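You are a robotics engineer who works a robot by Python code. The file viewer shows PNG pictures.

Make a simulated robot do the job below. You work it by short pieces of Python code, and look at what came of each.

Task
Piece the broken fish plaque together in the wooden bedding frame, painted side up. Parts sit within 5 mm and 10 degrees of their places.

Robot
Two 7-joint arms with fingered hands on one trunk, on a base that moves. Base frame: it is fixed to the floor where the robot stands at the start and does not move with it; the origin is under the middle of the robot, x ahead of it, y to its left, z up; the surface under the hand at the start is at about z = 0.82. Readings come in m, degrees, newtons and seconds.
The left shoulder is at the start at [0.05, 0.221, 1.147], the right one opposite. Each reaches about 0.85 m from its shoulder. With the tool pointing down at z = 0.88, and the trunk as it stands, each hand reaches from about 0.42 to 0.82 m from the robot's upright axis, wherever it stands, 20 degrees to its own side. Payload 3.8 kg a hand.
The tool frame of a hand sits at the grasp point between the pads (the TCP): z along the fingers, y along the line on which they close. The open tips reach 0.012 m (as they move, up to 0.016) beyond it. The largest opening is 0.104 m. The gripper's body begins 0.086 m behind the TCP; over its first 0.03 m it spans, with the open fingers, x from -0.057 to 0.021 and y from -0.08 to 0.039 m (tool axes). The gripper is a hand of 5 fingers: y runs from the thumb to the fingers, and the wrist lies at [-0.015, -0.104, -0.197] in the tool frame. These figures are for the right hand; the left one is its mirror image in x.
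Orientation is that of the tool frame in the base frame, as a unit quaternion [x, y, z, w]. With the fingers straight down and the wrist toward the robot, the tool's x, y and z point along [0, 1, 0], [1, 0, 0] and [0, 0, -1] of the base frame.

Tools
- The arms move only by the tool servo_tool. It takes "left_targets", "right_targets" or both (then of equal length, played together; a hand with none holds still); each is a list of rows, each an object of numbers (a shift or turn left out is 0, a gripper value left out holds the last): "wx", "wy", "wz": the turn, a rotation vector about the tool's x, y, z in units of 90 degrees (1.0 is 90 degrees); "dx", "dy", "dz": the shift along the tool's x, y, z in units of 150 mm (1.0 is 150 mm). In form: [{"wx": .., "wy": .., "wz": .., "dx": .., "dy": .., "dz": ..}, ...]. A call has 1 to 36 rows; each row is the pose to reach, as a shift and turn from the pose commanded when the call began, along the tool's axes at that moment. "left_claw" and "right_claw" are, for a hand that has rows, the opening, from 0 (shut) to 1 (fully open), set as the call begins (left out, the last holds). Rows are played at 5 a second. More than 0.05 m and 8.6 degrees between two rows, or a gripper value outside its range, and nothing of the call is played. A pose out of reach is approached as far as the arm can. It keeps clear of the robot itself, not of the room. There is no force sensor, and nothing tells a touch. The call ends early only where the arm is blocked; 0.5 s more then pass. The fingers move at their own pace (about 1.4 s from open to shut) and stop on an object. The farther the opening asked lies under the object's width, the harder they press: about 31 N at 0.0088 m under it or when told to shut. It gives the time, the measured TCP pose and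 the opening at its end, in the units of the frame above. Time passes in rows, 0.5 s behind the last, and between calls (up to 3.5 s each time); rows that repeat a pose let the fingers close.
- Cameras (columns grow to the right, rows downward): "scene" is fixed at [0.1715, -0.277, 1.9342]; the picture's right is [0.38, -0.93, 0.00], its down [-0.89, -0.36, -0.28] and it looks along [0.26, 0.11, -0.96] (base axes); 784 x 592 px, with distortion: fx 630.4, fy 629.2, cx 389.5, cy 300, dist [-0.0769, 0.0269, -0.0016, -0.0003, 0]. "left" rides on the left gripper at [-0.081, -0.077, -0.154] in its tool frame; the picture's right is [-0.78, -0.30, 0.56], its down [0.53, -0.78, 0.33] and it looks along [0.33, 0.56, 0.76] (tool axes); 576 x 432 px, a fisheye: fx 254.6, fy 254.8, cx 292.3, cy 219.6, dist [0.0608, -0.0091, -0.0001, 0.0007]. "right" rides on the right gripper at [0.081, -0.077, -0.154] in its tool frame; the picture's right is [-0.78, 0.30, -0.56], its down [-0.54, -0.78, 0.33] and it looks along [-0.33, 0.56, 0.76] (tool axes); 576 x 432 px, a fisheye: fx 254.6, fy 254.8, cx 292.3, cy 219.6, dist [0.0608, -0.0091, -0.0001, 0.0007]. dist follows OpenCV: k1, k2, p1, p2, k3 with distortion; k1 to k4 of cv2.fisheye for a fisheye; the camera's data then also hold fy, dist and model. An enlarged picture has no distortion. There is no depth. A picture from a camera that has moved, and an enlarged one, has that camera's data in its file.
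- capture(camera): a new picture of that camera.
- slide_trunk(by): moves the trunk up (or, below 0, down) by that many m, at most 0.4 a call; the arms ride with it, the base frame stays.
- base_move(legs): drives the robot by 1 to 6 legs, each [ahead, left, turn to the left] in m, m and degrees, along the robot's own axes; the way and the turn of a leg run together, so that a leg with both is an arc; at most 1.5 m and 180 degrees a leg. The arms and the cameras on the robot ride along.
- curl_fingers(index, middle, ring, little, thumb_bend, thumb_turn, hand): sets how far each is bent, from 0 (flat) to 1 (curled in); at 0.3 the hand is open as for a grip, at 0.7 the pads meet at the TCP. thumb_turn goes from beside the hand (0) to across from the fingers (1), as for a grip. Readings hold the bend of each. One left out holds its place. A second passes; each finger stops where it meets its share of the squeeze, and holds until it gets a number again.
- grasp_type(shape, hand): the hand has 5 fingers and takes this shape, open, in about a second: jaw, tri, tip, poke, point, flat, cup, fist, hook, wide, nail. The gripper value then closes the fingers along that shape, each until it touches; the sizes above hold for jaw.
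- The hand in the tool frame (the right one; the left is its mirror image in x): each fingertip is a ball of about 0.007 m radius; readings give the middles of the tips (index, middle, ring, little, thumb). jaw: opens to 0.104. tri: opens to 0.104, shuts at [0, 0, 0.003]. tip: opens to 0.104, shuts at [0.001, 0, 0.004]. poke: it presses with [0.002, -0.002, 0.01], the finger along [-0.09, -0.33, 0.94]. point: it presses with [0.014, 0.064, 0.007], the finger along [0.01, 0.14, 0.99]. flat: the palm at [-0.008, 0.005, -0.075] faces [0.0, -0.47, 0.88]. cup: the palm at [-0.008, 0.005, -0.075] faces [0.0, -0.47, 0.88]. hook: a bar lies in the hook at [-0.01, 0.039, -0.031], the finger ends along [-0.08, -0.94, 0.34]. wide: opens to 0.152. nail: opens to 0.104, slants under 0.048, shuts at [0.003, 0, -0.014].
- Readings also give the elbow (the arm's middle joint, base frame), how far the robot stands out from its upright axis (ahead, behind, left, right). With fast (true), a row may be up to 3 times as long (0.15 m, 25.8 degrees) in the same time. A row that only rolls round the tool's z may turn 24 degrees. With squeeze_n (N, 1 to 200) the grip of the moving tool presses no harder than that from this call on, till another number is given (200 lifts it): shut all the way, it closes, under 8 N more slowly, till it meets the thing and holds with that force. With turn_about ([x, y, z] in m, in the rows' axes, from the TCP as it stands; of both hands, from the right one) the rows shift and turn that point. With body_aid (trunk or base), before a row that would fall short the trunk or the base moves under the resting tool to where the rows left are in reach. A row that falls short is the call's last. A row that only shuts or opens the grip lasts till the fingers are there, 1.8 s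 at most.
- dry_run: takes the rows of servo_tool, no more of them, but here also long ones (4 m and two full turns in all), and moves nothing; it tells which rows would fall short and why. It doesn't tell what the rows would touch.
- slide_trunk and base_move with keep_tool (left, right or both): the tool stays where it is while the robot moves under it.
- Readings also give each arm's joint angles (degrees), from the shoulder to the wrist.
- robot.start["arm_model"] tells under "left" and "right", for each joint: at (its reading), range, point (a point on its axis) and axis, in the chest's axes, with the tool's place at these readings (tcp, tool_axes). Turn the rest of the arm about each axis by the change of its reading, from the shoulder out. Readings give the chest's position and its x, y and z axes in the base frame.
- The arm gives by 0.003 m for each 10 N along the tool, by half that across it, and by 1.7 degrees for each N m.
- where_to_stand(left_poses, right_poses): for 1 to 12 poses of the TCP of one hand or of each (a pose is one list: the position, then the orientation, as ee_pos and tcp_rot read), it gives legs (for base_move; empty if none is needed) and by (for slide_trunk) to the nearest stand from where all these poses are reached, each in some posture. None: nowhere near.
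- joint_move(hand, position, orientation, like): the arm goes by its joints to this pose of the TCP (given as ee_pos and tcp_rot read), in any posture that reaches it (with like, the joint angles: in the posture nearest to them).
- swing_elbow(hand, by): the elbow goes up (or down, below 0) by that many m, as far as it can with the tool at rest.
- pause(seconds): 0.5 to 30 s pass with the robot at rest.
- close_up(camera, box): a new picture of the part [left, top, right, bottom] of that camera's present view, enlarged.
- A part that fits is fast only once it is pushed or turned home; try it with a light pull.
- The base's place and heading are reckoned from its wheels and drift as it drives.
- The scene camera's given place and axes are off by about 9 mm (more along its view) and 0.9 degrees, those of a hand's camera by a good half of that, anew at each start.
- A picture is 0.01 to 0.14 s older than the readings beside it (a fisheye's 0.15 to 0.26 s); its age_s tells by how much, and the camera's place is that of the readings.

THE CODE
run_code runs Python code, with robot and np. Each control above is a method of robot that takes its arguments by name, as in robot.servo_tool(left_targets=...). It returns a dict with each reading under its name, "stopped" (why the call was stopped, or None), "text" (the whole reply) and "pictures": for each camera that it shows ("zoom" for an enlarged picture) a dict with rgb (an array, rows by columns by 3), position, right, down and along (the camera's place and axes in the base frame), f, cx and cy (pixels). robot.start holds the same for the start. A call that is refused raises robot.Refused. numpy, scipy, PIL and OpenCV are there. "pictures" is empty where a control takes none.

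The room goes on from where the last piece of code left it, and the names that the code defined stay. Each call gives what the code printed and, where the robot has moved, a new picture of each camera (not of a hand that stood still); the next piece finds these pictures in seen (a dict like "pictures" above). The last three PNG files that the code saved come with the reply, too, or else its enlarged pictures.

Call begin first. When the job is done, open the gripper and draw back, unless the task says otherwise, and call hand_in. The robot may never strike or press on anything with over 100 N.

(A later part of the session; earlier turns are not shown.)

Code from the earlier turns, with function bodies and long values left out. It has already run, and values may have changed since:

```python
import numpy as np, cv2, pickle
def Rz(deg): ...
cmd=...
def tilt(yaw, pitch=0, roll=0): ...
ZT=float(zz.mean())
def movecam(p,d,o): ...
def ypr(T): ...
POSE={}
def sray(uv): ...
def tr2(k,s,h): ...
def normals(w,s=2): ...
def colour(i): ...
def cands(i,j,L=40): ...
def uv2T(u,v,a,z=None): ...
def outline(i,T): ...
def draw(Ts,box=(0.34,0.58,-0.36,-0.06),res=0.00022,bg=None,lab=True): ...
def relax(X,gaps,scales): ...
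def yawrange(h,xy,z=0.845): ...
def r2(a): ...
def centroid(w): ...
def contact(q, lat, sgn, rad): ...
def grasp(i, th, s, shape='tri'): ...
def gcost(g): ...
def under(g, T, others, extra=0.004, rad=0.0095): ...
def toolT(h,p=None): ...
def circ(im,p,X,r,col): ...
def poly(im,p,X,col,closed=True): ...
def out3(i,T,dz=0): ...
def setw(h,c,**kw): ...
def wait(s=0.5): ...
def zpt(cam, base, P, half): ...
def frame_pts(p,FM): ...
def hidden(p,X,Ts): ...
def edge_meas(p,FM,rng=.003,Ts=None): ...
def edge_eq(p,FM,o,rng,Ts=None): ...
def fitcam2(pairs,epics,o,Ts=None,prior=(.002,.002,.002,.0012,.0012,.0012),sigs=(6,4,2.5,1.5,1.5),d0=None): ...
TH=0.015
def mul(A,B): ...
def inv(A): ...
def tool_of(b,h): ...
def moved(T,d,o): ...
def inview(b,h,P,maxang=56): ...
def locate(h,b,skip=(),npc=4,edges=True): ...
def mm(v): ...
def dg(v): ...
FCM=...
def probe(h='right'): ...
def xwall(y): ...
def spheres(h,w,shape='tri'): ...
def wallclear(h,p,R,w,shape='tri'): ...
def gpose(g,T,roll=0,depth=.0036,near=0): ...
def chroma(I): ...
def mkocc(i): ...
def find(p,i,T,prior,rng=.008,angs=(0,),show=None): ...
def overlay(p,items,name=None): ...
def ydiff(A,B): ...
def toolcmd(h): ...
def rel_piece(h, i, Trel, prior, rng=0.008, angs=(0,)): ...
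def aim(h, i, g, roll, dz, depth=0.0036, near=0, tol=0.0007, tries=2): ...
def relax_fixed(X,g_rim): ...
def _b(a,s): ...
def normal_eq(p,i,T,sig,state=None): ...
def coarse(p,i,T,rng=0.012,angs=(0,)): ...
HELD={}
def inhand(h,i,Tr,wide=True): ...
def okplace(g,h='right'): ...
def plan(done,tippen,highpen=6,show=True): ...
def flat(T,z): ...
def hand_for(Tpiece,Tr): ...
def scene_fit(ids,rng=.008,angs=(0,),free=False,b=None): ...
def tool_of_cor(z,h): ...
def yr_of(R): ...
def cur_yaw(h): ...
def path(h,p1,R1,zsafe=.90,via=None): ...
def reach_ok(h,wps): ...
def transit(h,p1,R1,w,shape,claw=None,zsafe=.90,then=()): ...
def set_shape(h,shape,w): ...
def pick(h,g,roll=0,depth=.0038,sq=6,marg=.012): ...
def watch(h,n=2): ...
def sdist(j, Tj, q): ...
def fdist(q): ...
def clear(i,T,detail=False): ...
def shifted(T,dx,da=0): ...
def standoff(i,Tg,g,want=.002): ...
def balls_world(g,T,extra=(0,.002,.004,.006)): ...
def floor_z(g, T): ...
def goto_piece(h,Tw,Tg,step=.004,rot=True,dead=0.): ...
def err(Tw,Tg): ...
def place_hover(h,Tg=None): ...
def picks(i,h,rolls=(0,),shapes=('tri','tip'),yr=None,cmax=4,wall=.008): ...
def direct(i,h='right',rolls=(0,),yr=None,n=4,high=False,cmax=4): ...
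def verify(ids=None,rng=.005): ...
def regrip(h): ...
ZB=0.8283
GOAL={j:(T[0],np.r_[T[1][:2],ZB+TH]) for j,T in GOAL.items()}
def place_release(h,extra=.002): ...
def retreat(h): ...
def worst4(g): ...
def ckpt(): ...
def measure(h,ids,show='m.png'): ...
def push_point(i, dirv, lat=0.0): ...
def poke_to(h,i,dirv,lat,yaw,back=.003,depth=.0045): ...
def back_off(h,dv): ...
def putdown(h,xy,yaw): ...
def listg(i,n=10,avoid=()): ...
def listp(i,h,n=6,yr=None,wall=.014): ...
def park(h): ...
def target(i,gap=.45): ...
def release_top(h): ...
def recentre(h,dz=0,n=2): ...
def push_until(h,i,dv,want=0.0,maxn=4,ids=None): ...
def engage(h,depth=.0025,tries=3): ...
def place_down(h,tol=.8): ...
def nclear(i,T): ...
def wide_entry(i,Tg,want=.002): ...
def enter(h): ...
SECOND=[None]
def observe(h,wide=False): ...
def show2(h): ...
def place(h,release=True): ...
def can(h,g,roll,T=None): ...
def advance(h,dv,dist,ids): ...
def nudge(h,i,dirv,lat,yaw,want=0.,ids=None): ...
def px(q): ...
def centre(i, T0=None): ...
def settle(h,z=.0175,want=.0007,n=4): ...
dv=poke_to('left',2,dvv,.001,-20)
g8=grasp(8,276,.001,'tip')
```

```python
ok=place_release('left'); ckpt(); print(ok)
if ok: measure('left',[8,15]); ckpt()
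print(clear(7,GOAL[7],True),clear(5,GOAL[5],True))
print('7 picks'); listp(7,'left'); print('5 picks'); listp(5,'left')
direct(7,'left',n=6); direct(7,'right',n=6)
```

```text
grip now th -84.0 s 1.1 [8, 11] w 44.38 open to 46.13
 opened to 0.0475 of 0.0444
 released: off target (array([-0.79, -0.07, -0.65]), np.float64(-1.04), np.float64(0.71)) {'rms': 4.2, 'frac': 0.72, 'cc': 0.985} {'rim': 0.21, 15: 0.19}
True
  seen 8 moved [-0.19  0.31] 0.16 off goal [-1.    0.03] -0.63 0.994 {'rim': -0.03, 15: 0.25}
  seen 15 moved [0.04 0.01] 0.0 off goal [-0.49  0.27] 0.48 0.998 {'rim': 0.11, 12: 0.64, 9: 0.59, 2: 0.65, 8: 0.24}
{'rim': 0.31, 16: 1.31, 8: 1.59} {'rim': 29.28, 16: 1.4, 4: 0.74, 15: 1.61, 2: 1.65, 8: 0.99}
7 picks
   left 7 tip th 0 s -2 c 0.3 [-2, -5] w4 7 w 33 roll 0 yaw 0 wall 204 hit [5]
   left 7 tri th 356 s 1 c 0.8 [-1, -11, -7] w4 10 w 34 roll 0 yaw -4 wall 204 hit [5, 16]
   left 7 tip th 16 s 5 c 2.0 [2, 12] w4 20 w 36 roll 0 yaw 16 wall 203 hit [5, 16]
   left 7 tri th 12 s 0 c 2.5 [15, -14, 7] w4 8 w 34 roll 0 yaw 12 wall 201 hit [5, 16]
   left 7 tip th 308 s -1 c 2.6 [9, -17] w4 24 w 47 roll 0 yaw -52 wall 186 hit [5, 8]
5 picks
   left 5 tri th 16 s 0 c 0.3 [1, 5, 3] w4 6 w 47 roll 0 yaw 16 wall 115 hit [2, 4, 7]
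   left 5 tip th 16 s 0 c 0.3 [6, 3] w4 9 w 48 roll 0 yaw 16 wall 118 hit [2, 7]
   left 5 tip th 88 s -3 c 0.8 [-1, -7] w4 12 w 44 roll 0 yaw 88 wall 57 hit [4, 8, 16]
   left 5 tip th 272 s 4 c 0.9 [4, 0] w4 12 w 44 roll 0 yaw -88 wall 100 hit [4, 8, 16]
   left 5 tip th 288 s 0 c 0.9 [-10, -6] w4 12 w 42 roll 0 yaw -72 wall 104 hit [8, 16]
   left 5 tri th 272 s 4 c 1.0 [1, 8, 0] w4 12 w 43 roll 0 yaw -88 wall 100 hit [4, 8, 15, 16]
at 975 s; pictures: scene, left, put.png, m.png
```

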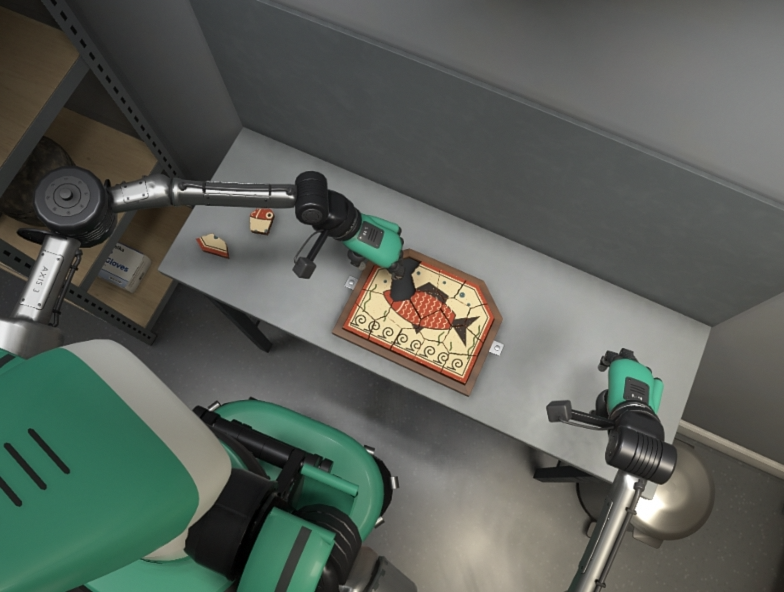

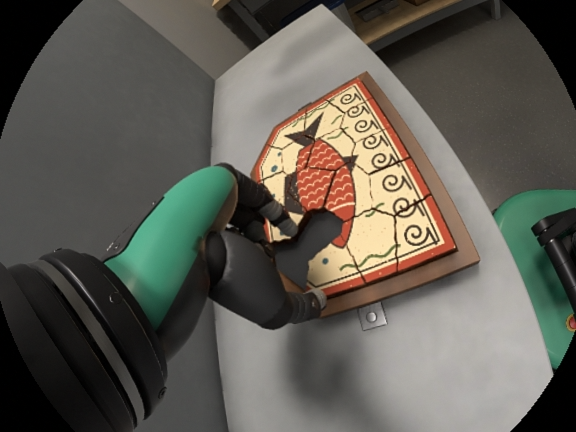

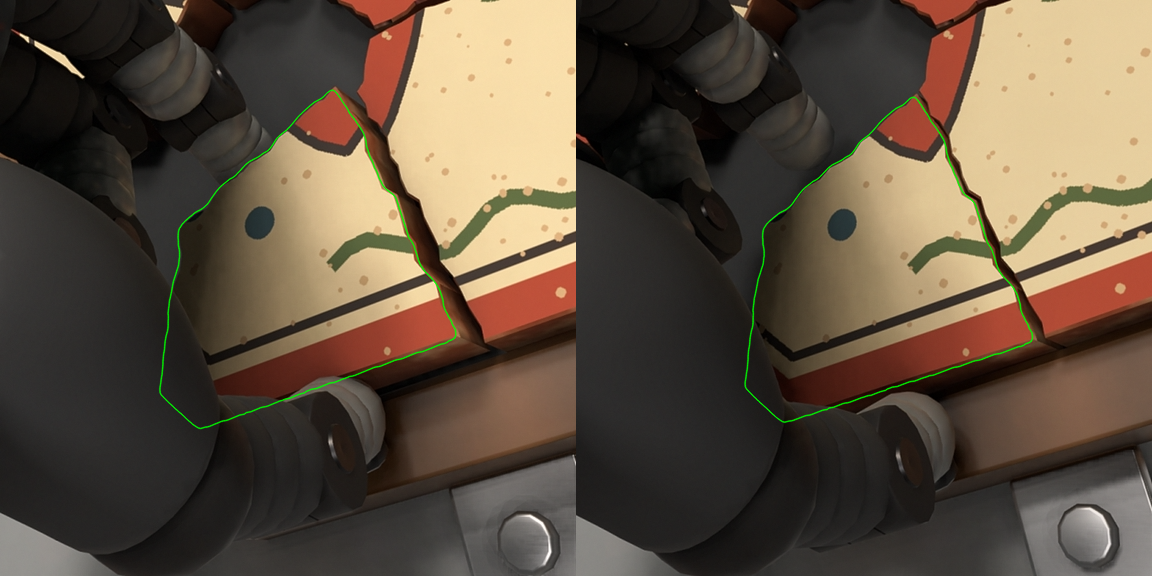

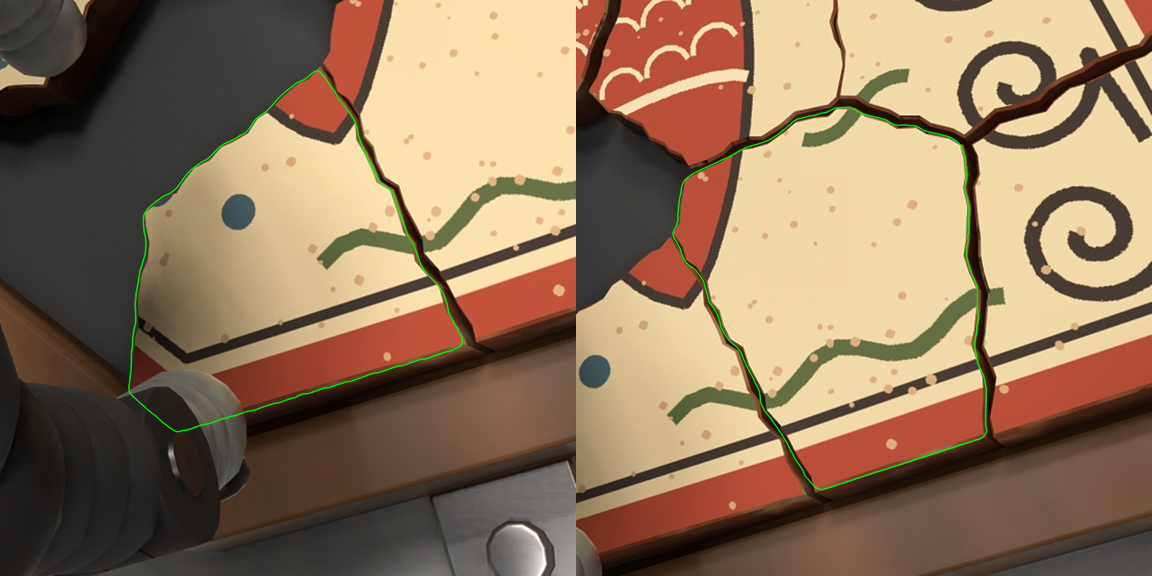

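```python
g7a=grasp(7,0,-.0015,'tip'); g7b=grasp(7,180,.002,'tri'); g7c=grasp(7,180,.0015,'tip')
print(g7a['ang'],worst4(g7a),g7b['ang'],g7c['ang'])
print('left pick',can('left',g7a,0),'left place',can('left',g7a,0,GOAL[7]),'right place',can('right',g7b,0,GOAL[7]),floor_z(g7b,GOAL[7]),floor_z(g7c,GOAL[7]))
for yw in (-90,-105,-120):
    T_=(Rz(yw).as_matrix(),np.r_[0.48,-0.005,ZT]); print(yw,can('left',g7a,0,T_),can('right',g7b,0,T_),fdist(balls_world(g7b,T_)).max())
```

```text
[-2, -5] 8.273405795843601 [4, 3, 2] [5, 2]
left pick True left place False right place True (np.float64(0.8354), 'rim') (np.float64(0.8354), 'rim')
-90 True False -0.058810167068667304
-105 True False -0.060023414770560946
-120 True False -0.06317655449802706
at 975 s; pictures: scene
```

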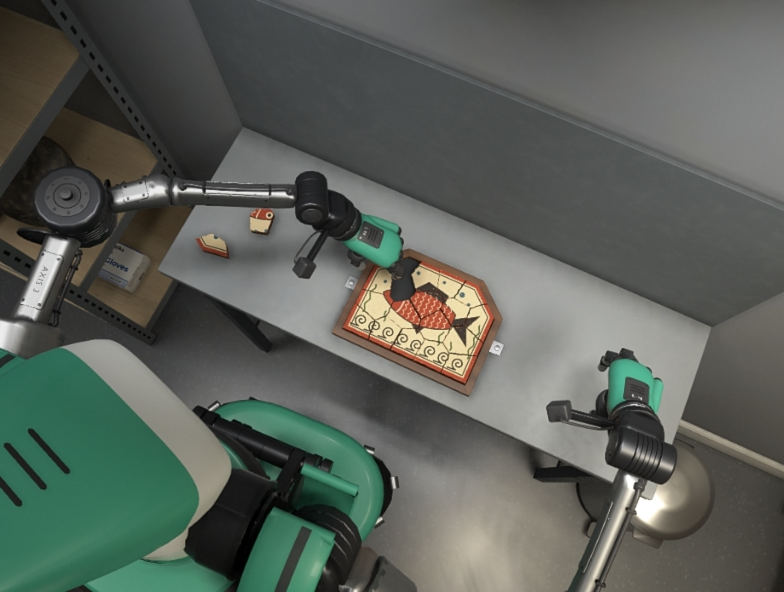

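```python
pick('left',g7a,0,depth=.0042,sq=5); regrip('left')
```

```text
pick 7 tip yaw 0 roll 0 wall 203.79
 aim dz 0.02 err [ 0.09  0.91 -0.64] yaw err 0.08 {'rms': 3.0, 'frac': 0.85, 'cc': 0.997}
 aim dz 0 err [-0.21  0.9  -0.85] yaw err 0.13 {'rms': 3.0, 'frac': 0.69, 'cc': 0.989}
 aim dz 0 err [ 0.34 -0.09 -0.08] yaw err 0.12 {'rms': 3.0, 'frac': 0.67, 'cc': 0.991}
 in hand: moved [ 0.19 -1.57 -0.08] turned [-0.72  0.06 -0.39] tilt 0.73 {'rms': 3.0, 'frac': 0.66, 'cc': 0.991} sd [0.39 0.43 0.82] w 0.0278
 grip now th -0.4 s -1.69 [-1, -5] w 32.7 open to 35.72
at 988 s; pictures: scene, left, pick.png
```

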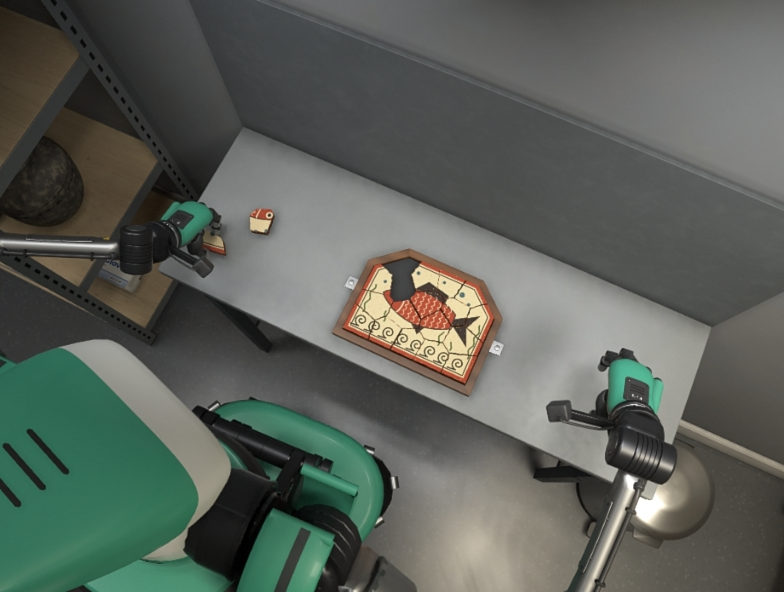

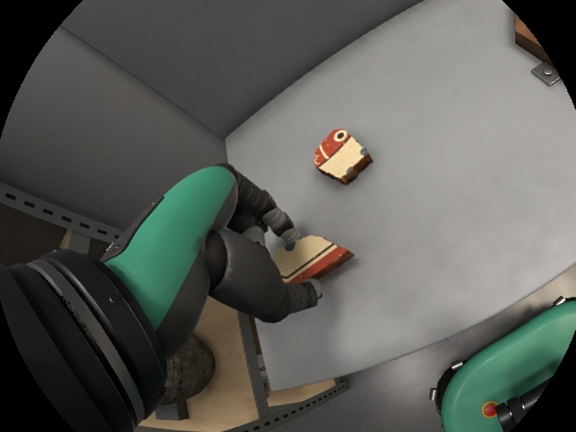

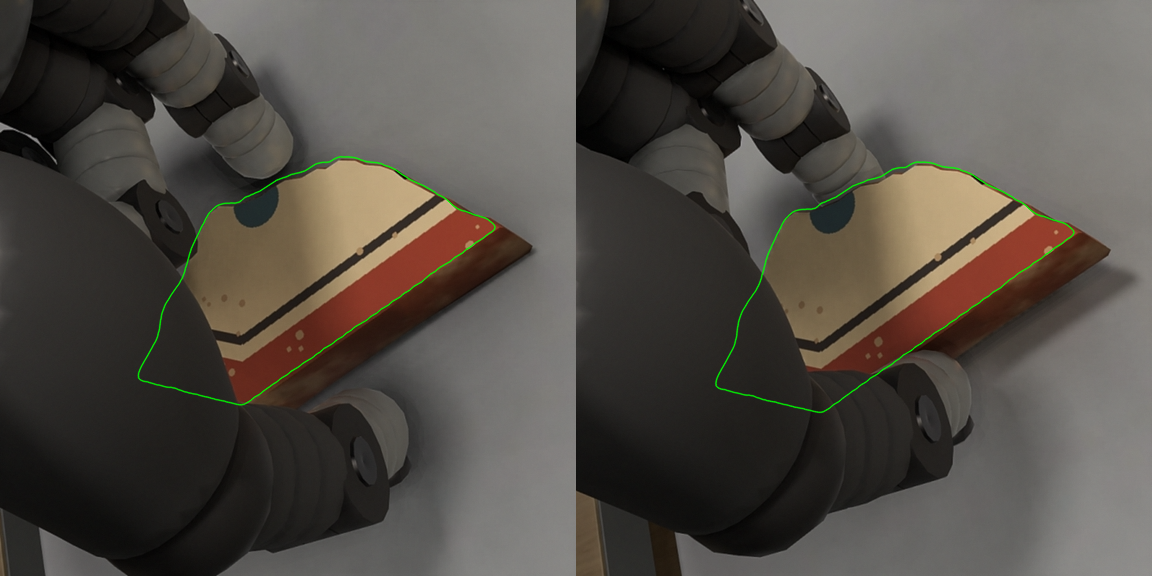

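```python
putdown('left',[0.485,-0.005],-108)
park('left'); r=verify([7,8,15,2,16,4]); ckpt()
print(can('right',g7b,0),can('right',g7c,0))
```

```text
grip now th -0.4 s -1.69 [-1, -5] w 32.7 open to 35.72
 in hand: moved [0.3  0.22 0.6 ] turned [-0.41 -0.6   0.09] tilt 0.73 {'rms': 3.9, 'frac': 0.62, 'cc': 0.981} sd [0.4  0.69 1.16] w 0.0277
  locate [(15, -0.5), (9, 0.287), (12, 0.408)] 177 0.01 sd [0.43 1.2  1.13] true-cmd [-2.65 -0.93  0.77]
Traceback (most recent call last):
  File "code117", line 1, in <module>
    putdown('left',[0.485,-0.005],-108)
    ~~~~~~~^^^^^^^^^^^^^^^^^^^^^^^^^^^^
RuntimeError: camera not located well
at 993 s; pictures: scene, left, 4092_zoom.png, 4093_zoom.png, 4094_zoom.png
```

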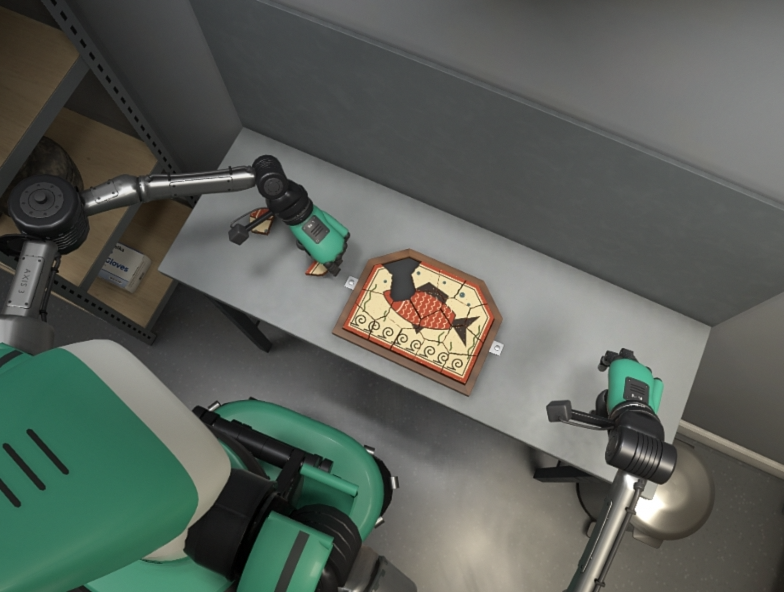

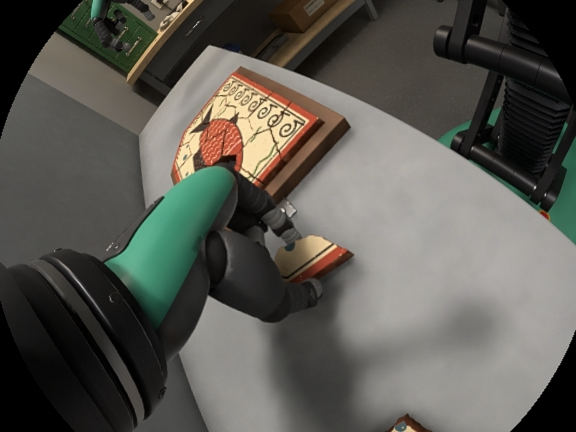

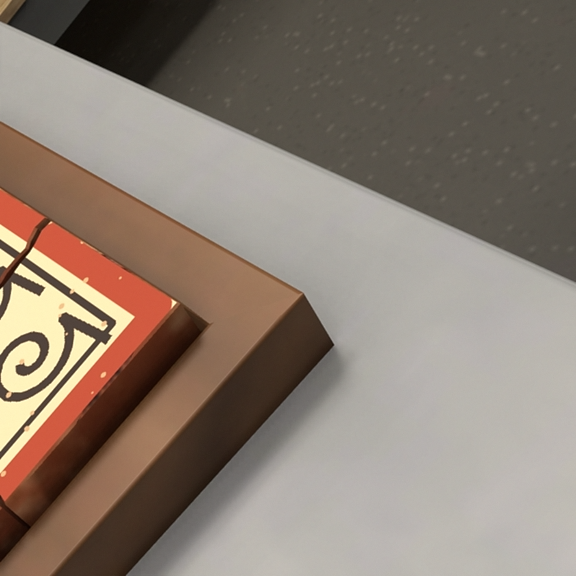

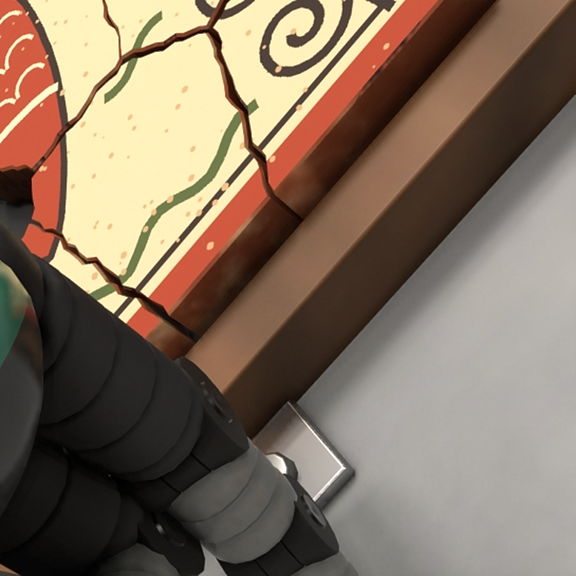

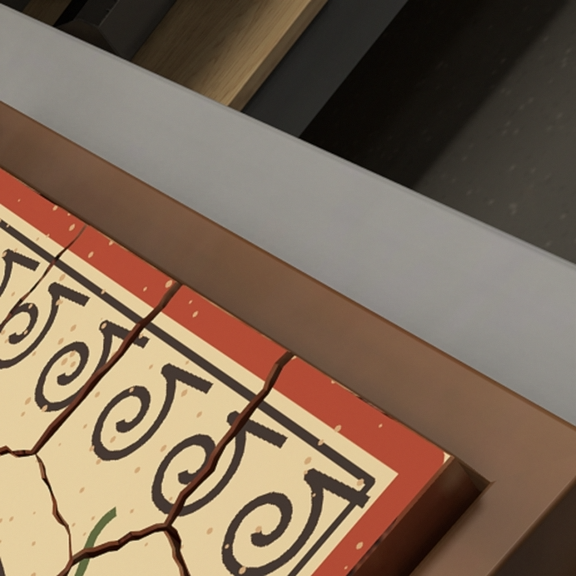

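```python
def locate2(h,b,skip=(),npc=4,edges=True):
    Tm=tool_of(b,h); o=Tm[1]
    ids=sorted([i for i in POSE if i not in skip and inview(b,h,POSE[i][1]) and np.linalg.norm(POSE[i][1]-o)<.33],key=lambda i:np.linalg.norm(POSE[i][1]-o))[:npc]
    zs=[zpt(h,b,POSE[i][1],.045) for i in ids]; ep=[zpt(h,b,P,.05) for P in FCM if inview(b,h,P) and np.linalg.norm(P-o)<.25] if edges else []
    sh=[]
    for z,i in zip(zs,ids):
        T,sc=coarse(z,i,POSE[i],.009); sh.append(POSE[i][1]-T[1])
    d0=np.r_[0,0,0,np.median(sh,0)]
    d,inf=fitcam2([(movecam(z,d0,o),i,POSE[i]) for z,i in zip(zs,ids)],[movecam(z,d0,o) for z in ep],o+d0[3:],Ts={i:POSE[i] for i in POSE if i not in skip})
    return d+d0,o,inf
if 'locate1' not in globals(): locate1=locate
def locate(h,b,skip=(),npc=4,edges=True):
    d,o,inf=locate1(h,b,skip,npc,edges)
    if inf['pcs'] and np.median([c for _,c in inf['pcs']])<.9: d,o,inf=locate2(h,b,skip,npc,edges)
    return d,o,inf
Tw=observe('left',True); print(mm(Tw[1]),ypr(Tw),mm(out3(7,Tw,-TH)[:,2].min()-(ZT-TH)))
```

```text
in hand: moved [0.32 0.25 0.65] turned [-0.4  -0.56  0.08] tilt 0.69 {'rms': 4.0, 'frac': 0.62, 'cc': 0.981} sd [0.4  0.7  1.18] w 0.0277
  locate [(15, 0.997), (9, 0.998), (12, 0.995)] 173 0.02 sd [0.05 0.13 0.15] true-cmd [-3.    0.37 -0.4 ]
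[482.23  -4.96 842.29] (np.float64(-108.10950644805853), np.float64(0.4476673420953215)) 6.74
at 994 s; pictures: scene, 4108_zoom.png, 4109_zoom.png, 4110_zoom.png
```

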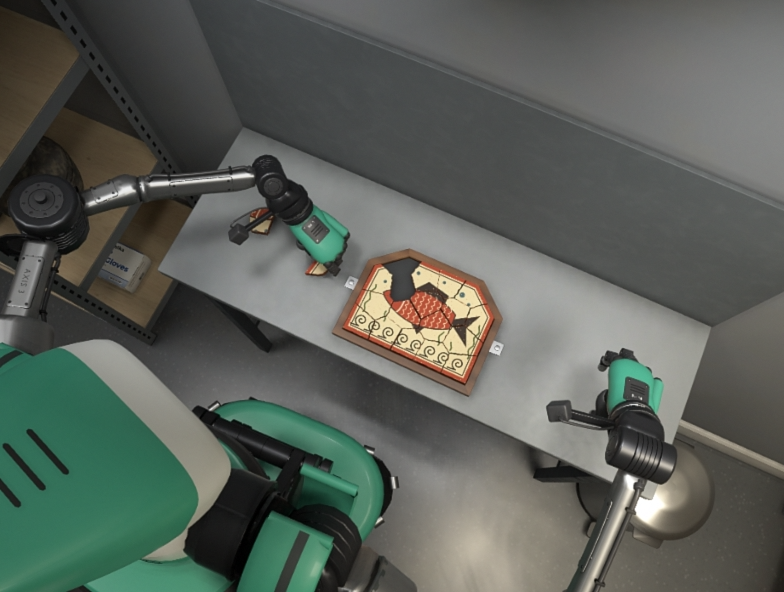

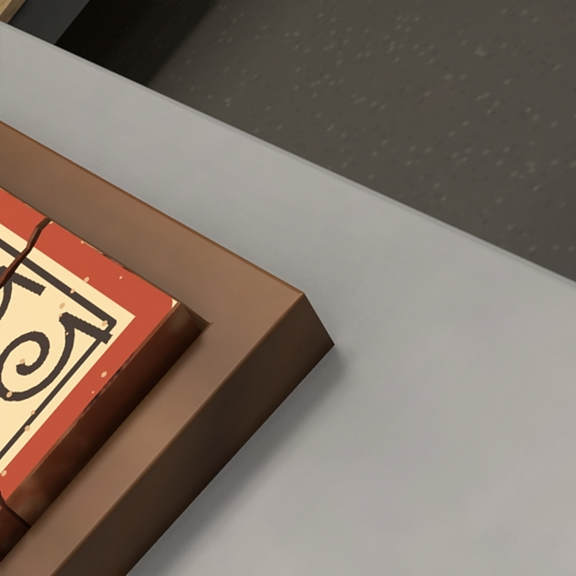

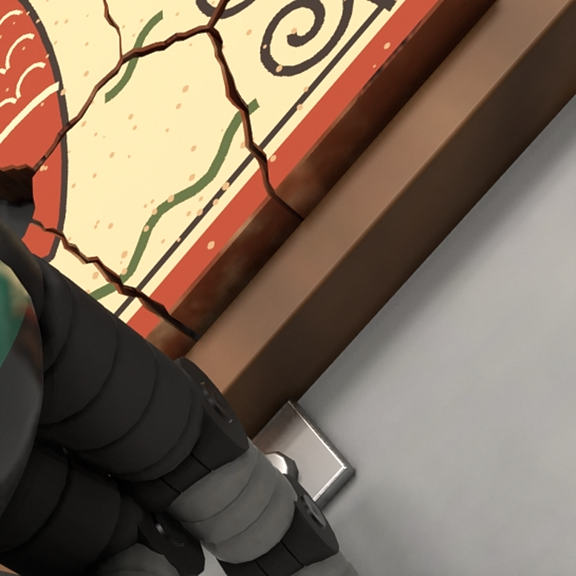

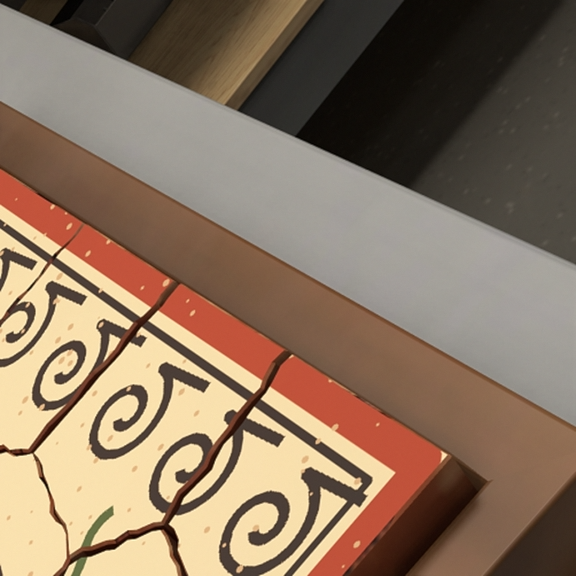

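```python
Tg7=(Rz(-108).as_matrix(),np.r_[0.483,-0.005,ZT]); H=HELD['left']
goto_piece('left',H['Tw'],shifted(Tg7,[0,0,.0006]),step=.003); regrip('left'); gg=H['g']
setw('left',(max(gg['w'],gg.get('wopen',0))+.005)/.104); HELD.pop('left'); POSE[7]=Tg7
wait(.5); retreat('left'); ckpt()
park('left'); r=verify([7,8,15,2,16,4]); ckpt()
print(can('right',g7b,0),can('right',g7c,0))
```

```text
grip now th -0.3 s -1.98 [-3, -4] w 32.66 open to 35.13
  scene 7 moved [0.78 1.33] 0.77 off goal  40.12 0.998 0.95
  scene 8 moved [-0.11  0.03] 0.06 off goal [-1.1   0.07] -0.57 0.999 0.96
  scene 15 moved [-0.03  0.07] 0.03 off goal [-0.52  0.34] 0.51 0.999 0.98
  scene 2 moved [-0.06  0.07] 0.03 off goal [-1.28  0.71] 0.11 0.998 0.95
  scene 16 moved [-0. -0.] 0.0 off goal [ 0.15 -0.5 ] -0.1 0.999 0.98
  scene 4 moved [-0.01  0.02] 0.04 off goal [-0.2   0.13] -0.25 0.998 0.97
True True
at 1003 s; pictures: scene, left, 4123_zoom.png, 4124_zoom.png, 4125_zoom.png
```

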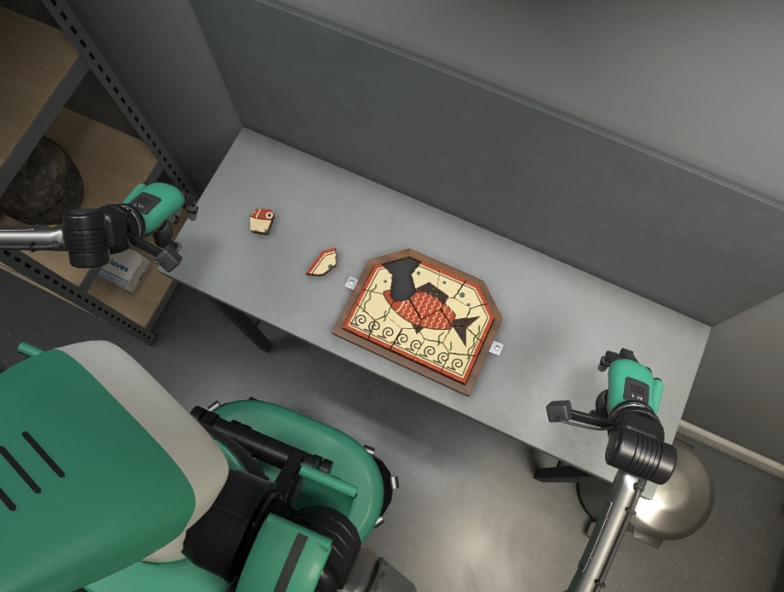

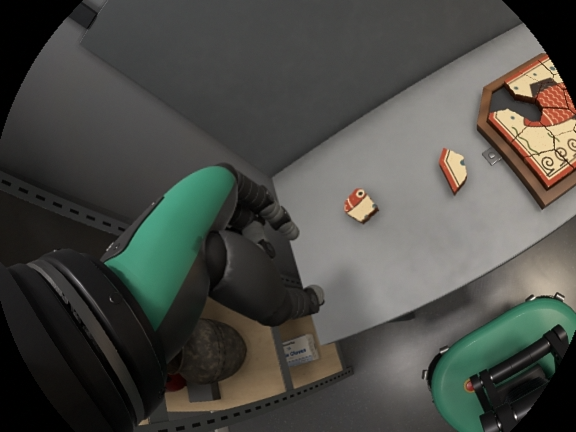

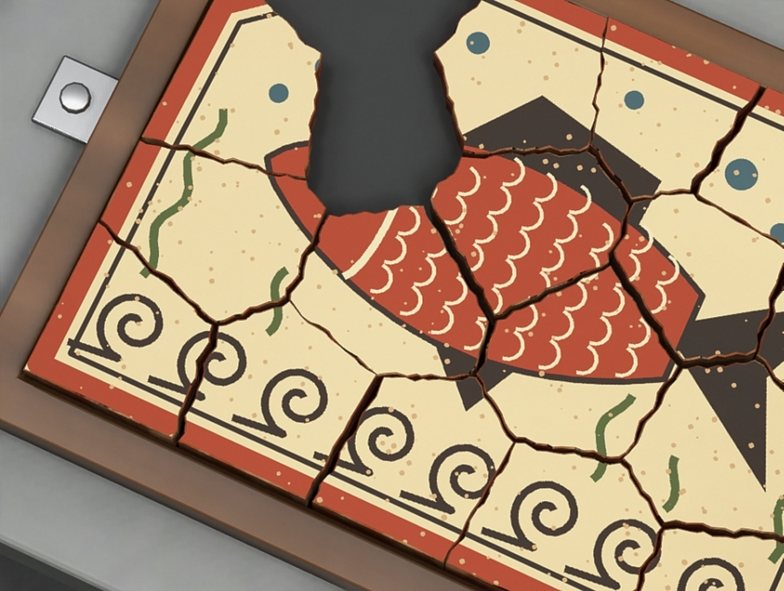

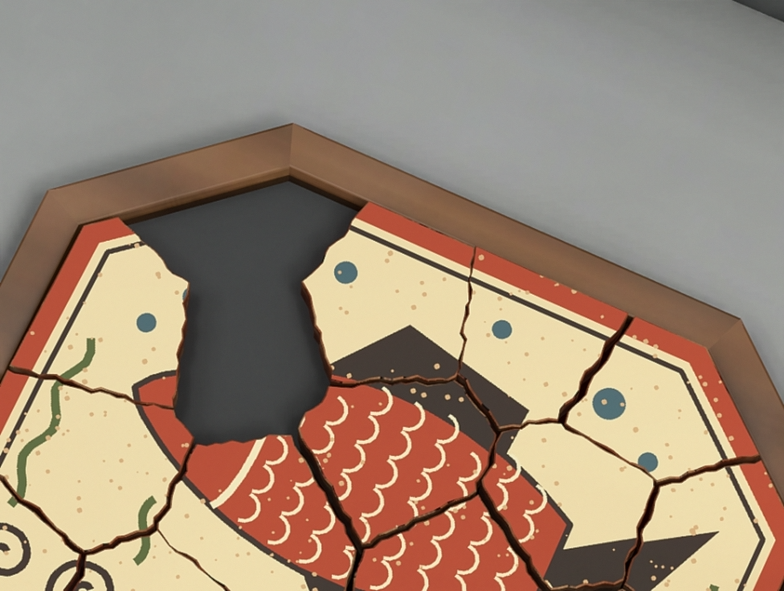

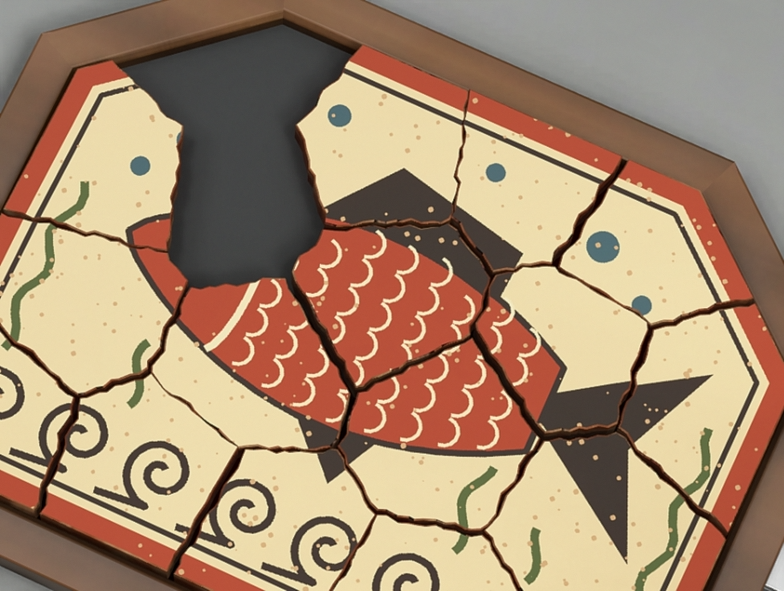

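```python
pick('right',g7b,0,depth=.0038,sq=6); regrip('right')
```

```text
pick 7 tri yaw 73 roll 0 wall 134.0
 aim dz 0.02 err [ 0.3   2.92 -1.39] yaw err -0.03 {'rms': 3.0, 'frac': 0.78, 'cc': 0.995}
 aim dz 0.02 err [0.39 0.07 0.17] yaw err -0.05 {'rms': 3.0, 'frac': 0.81, 'cc': 0.994}
 aim dz 0 err [ 0.6  -1.34  0.58] yaw err -0.02 {'rms': 4.0, 'frac': 0.73, 'cc': 0.992}
 aim dz 0 err [0.31 0.08 0.41] yaw err -0.01 {'rms': 3.8, 'frac': 0.72, 'cc': 0.992}
 in hand: moved [-0.   -2.05  0.66] turned [1.16 0.5  0.81] tilt 1.26 {'rms': 3.8, 'frac': 0.62, 'cc': 0.991} sd [0.88 0.37 1.23] w 0.0267
 grip now th -179.2 s 1.97 [1, 5, 3] w 32.64 open to 36.84
at 1017 s; pictures: scene, right, pick.png
```

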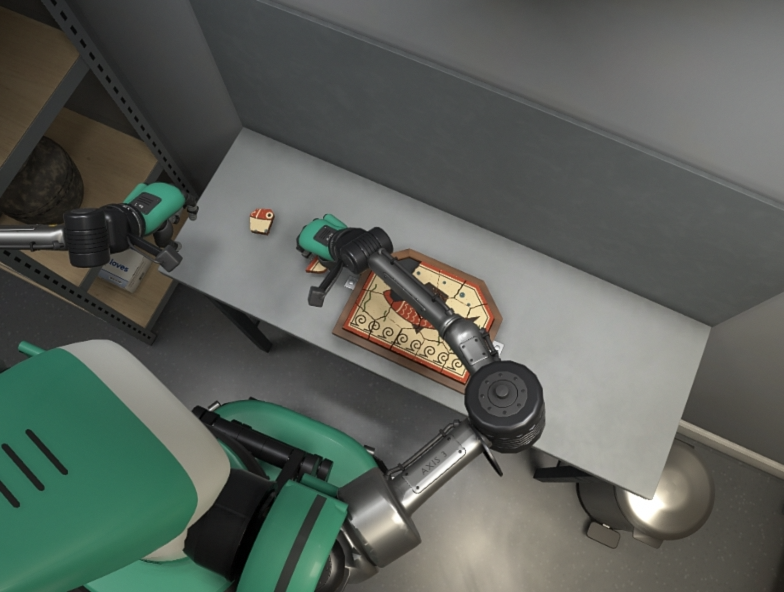

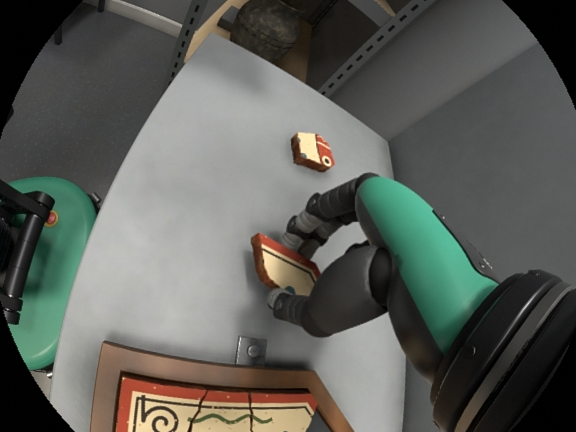

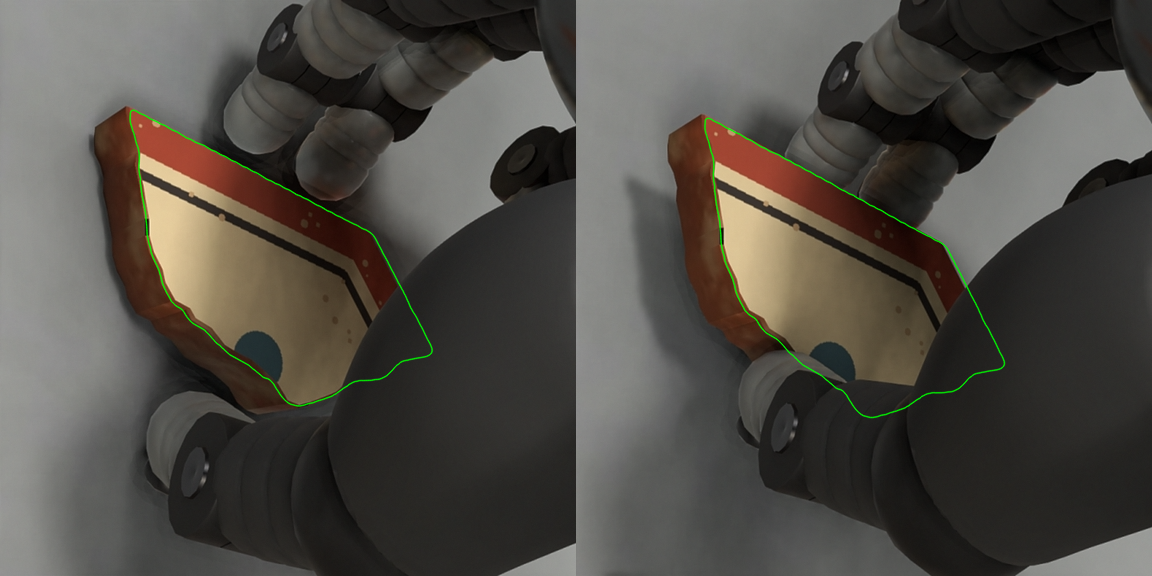

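```python
transit('right',np.r_[cmd['right'][0][:2],.9],cmd['right'][1],.04,'tri')
place_hover('right')
transit('left',np.array([0.49,0.04,0.94]),tilt(-70,15,0),.07,'tip',zsafe=.94)
SECOND[0]='left'
Tw=observe('right',True); H=HELD['right']; print(err(Tw,shifted(H['To'],[0,0,.019])),clear(7,Tw,True),'release top',mm(release_top('right')-ZB-TH)); show2('right')
```

```text
target [-0.15  0.02  0.  ] -0.1 {'rim': 0.49, 16: 1.22, 8: 1.59} standoff [-0.5  0. ] {'rim': 0.9, 16: 0.99, 8: 1.13} fingers over rim 835.4
 in hand: moved [-0.24  0.22  0.38] turned [-0.15  0.52 -0.29] tilt 0.53 {'rms': 3.0, 'frac': 0.74, 'cc': 0.997} sd [0.74 0.23 0.97] w 0.0267
  locate [(8, 0.995), (4, 0.996), (15, 0.997)] 177 0.03 sd [0.04 0.03 0.07] true-cmd [ 2.05  0.55 -1.23]
 hover err (array([ 2.37,  0.48, -1.61]), np.float64(0.3), np.float64(0.69)) {'rim': -1.44, 16: 2.54, 8: 3.07}
 in hand: moved [-0.03  0.03  0.05] turned [ 0.02 -0.01  0.  ] tilt 0.17 {'rms': 3.0, 'frac': 0.74, 'cc': 0.997} sd [0.46 0.16 0.59] w 0.0267
  locate [(8, 0.995), (4, 0.997), (15, 0.997)] 176 0.02 sd [0.04 0.03 0.06] true-cmd [ 2.1   0.71 -1.15]
 hover err (array([0.08, 0.18, 0.02]), np.float64(-0.21), np.float64(0.17)) {'rim': 0.62, 16: 1.13, 8: 1.2}
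 in hand: moved [-0.04  0.03  0.06] turned [-0.02 -0.01  0.01] tilt 0.17 {'rms': 3.0, 'frac': 0.74, 'cc': 0.996} sd [0.74 0.24 0.97] w 0.0267
  locate [(8, 0.995), (4, 0.997), (15, 0.997)] 176 0.02 sd [0.04 0.03 0.06] true-cmd [ 2.28  0.41 -1.41]
  stereo [-0.27  0.09  0.28] [0.22 0.07 0.05] {'rms': 3.0, 'frac': 0.9, 'cc': 0.994} used
(array([ 0.04, -0.05, -0.01]), np.float64(-0.16), np.float64(0.41)) {'rim': 0.83, 16: 0.92, 8: 1.23} release top 4.67
at 1026 s; pictures: scene, right, left, a.png
```

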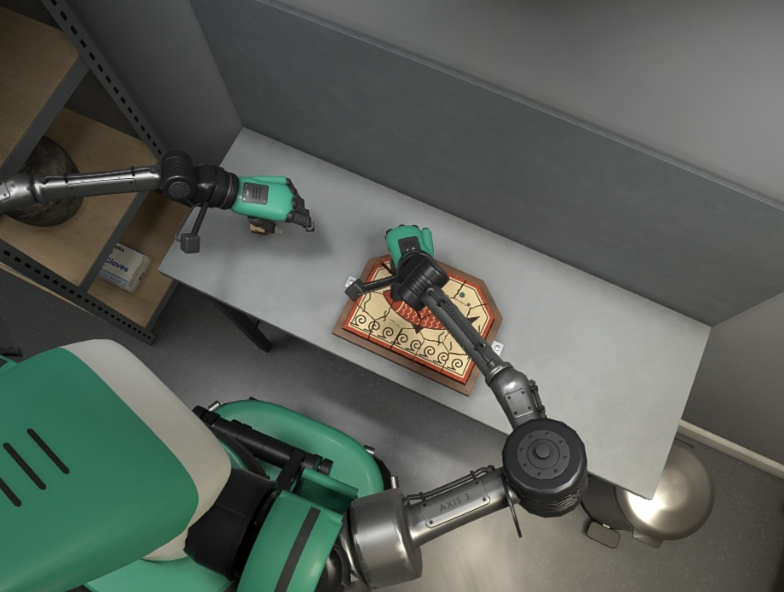

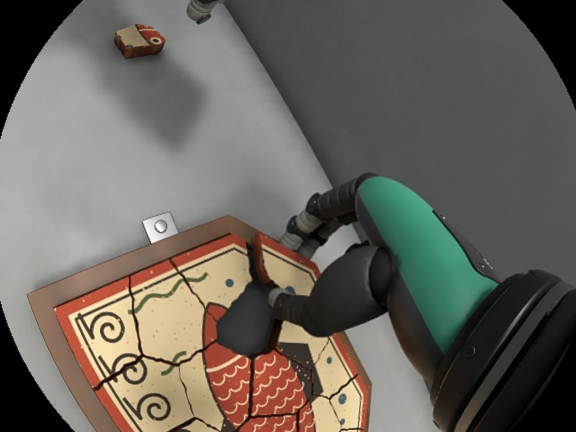

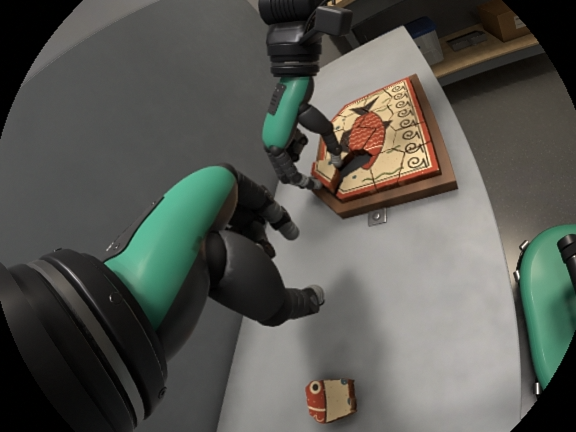

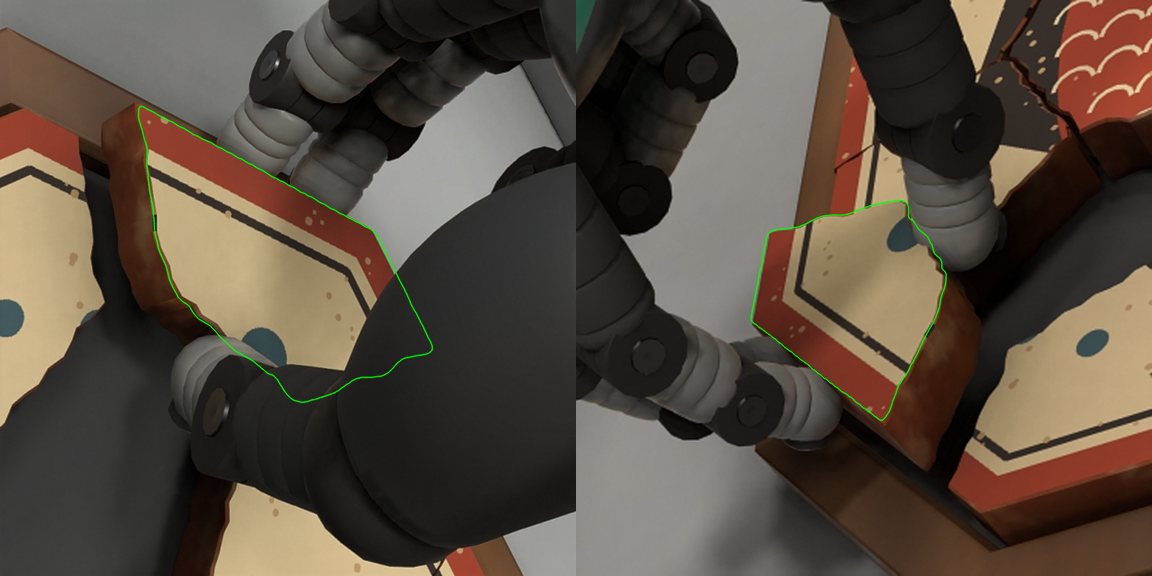

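```python
ok=enter('right'); print(ok)
if ok: Tw=place_down('right')
show2('right')
```

```text
entry [0.87 0.5 ] {'rim': -0.48, 16: 2.11, 8: 2.21}
 in hand: moved [0.44 0.07 0.21] turned [0.08 0.05 1.33] tilt 0.3 {'rms': 3.0, 'frac': 0.74, 'cc': 0.997} sd [0.46 0.16 0.6 ] w 0.0272
  locate [(8, 0.995), (4, 0.997), (15, 0.997)] 175 0.03 sd [0.04 0.03 0.07] true-cmd [ 1.96  0.19 -0.35]
  stereo [-0.21  0.06  0.28] [-0.14  0.07 -0.06] {'rms': 3.0, 'frac': 0.89, 'cc': 0.995} used
 entry err (array([-0.7 ,  0.26,  1.11]), np.float64(-1.03), np.float64(0.18)) {'rim': -0.67, 16: 1.66, 8: 1.68}
 in hand: moved [-0.88  0.05  0.64] turned [-0.82  0.24 -1.85] tilt 0.63 {'rms': 3.0, 'frac': 0.74, 'cc': 0.995} sd [0.73 0.23 0.95] w 0.0255
  locate [(8, 0.996), (4, 0.992), (15, 0.998)] 169 0.02 sd [0.04 0.03 0.07] true-cmd [ 1.94  2.12 -0.74]
  stereo [-0.3   0.07  0.38] [0.14 0.06 0.06] {'rms': 3.0, 'frac': 0.9, 'cc': 0.994} used
 engage err (array([ 0.23,  1.26, -0.62]), np.float64(1.88), np.float64(0.67)) {'rim': -1.58, 16: 3.79, 8: 1.41} bottom below neighbours by 3.29 3.88
 in hand: moved [-0.01  0.21  0.2 ] turned [ 0.27 -0.02  0.44] tilt 0.27 {'rms': 3.0, 'frac': 0.75, 'cc': 0.994} sd [0.45 0.17 0.59] w 0.0258
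  locate [(8, 0.995), (4, 0.997), (15, 0.997)] 179 0.02 sd [0.04 0.03 0.06] true-cmd [ 1.73  2.11 -1.53]
  stereo [-0.26  0.1   0.29] [ 0.12 -0.02  0.02] {'rms': 3.0, 'frac': 0.9, 'cc': 0.995} used
 back err (array([-0.35,  0.26, -0.67]), np.float64(-0.69), np.float64(0.05)) {'rim': 0.65, 16: 0.86, 8: 0.92}
True
 release gap 4.62
 in hand: moved [-0.31  0.14  0.34] turned [ 0.02 -0.12  0.04] tilt 0.25 {'rms': 3.0, 'frac': 0.75, 'cc': 0.994} sd [0.73 0.25 0.95] w 0.0259
  locate [(8, 0.995), (4, 0.997), (15, 0.997)] 177 0.03 sd [0.03 0.03 0.06] true-cmd [ 1.37  1.14 -1.91]
  stereo [-0.22  0.07  0.27] [0.13 0.08 0.05] {'rms': 3.0, 'frac': 0.91, 'cc': 0.995} used
 down err (array([-0.25, -1.11, -0.44]), np.float64(0.16), np.float64(0.03)) {'rim': 1.13, 16: -0.11, 8: 1.26}
 in hand: moved [-0.05  0.13  0.19] turned [ 0.09 -0.08  0.01] tilt 0.25 {'rms': 3.0, 'frac': 0.74, 'cc': 0.994} sd [0.45 0.16 0.59] w 0.0259
  locate [(8, 0.996), (4, 0.997), (15, 0.997)] 174 0.02 sd [0.04 0.03 0.06] true-cmd [ 1.36  1.34 -1.9 ]
  stereo [-0.18  0.06  0.19] [ 0.15 -0.04  0.03] {'rms': 3.0, 'frac': 0.91, 'cc': 0.995} used
 home err (array([-0.05,  0.29,  0.02]), np.float64(0.17), np.float64(0.06)) {'rim': 0.45, 16: 1.5, 8: 1.4}
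at 1032 s; pictures: scene, right, a.png
```

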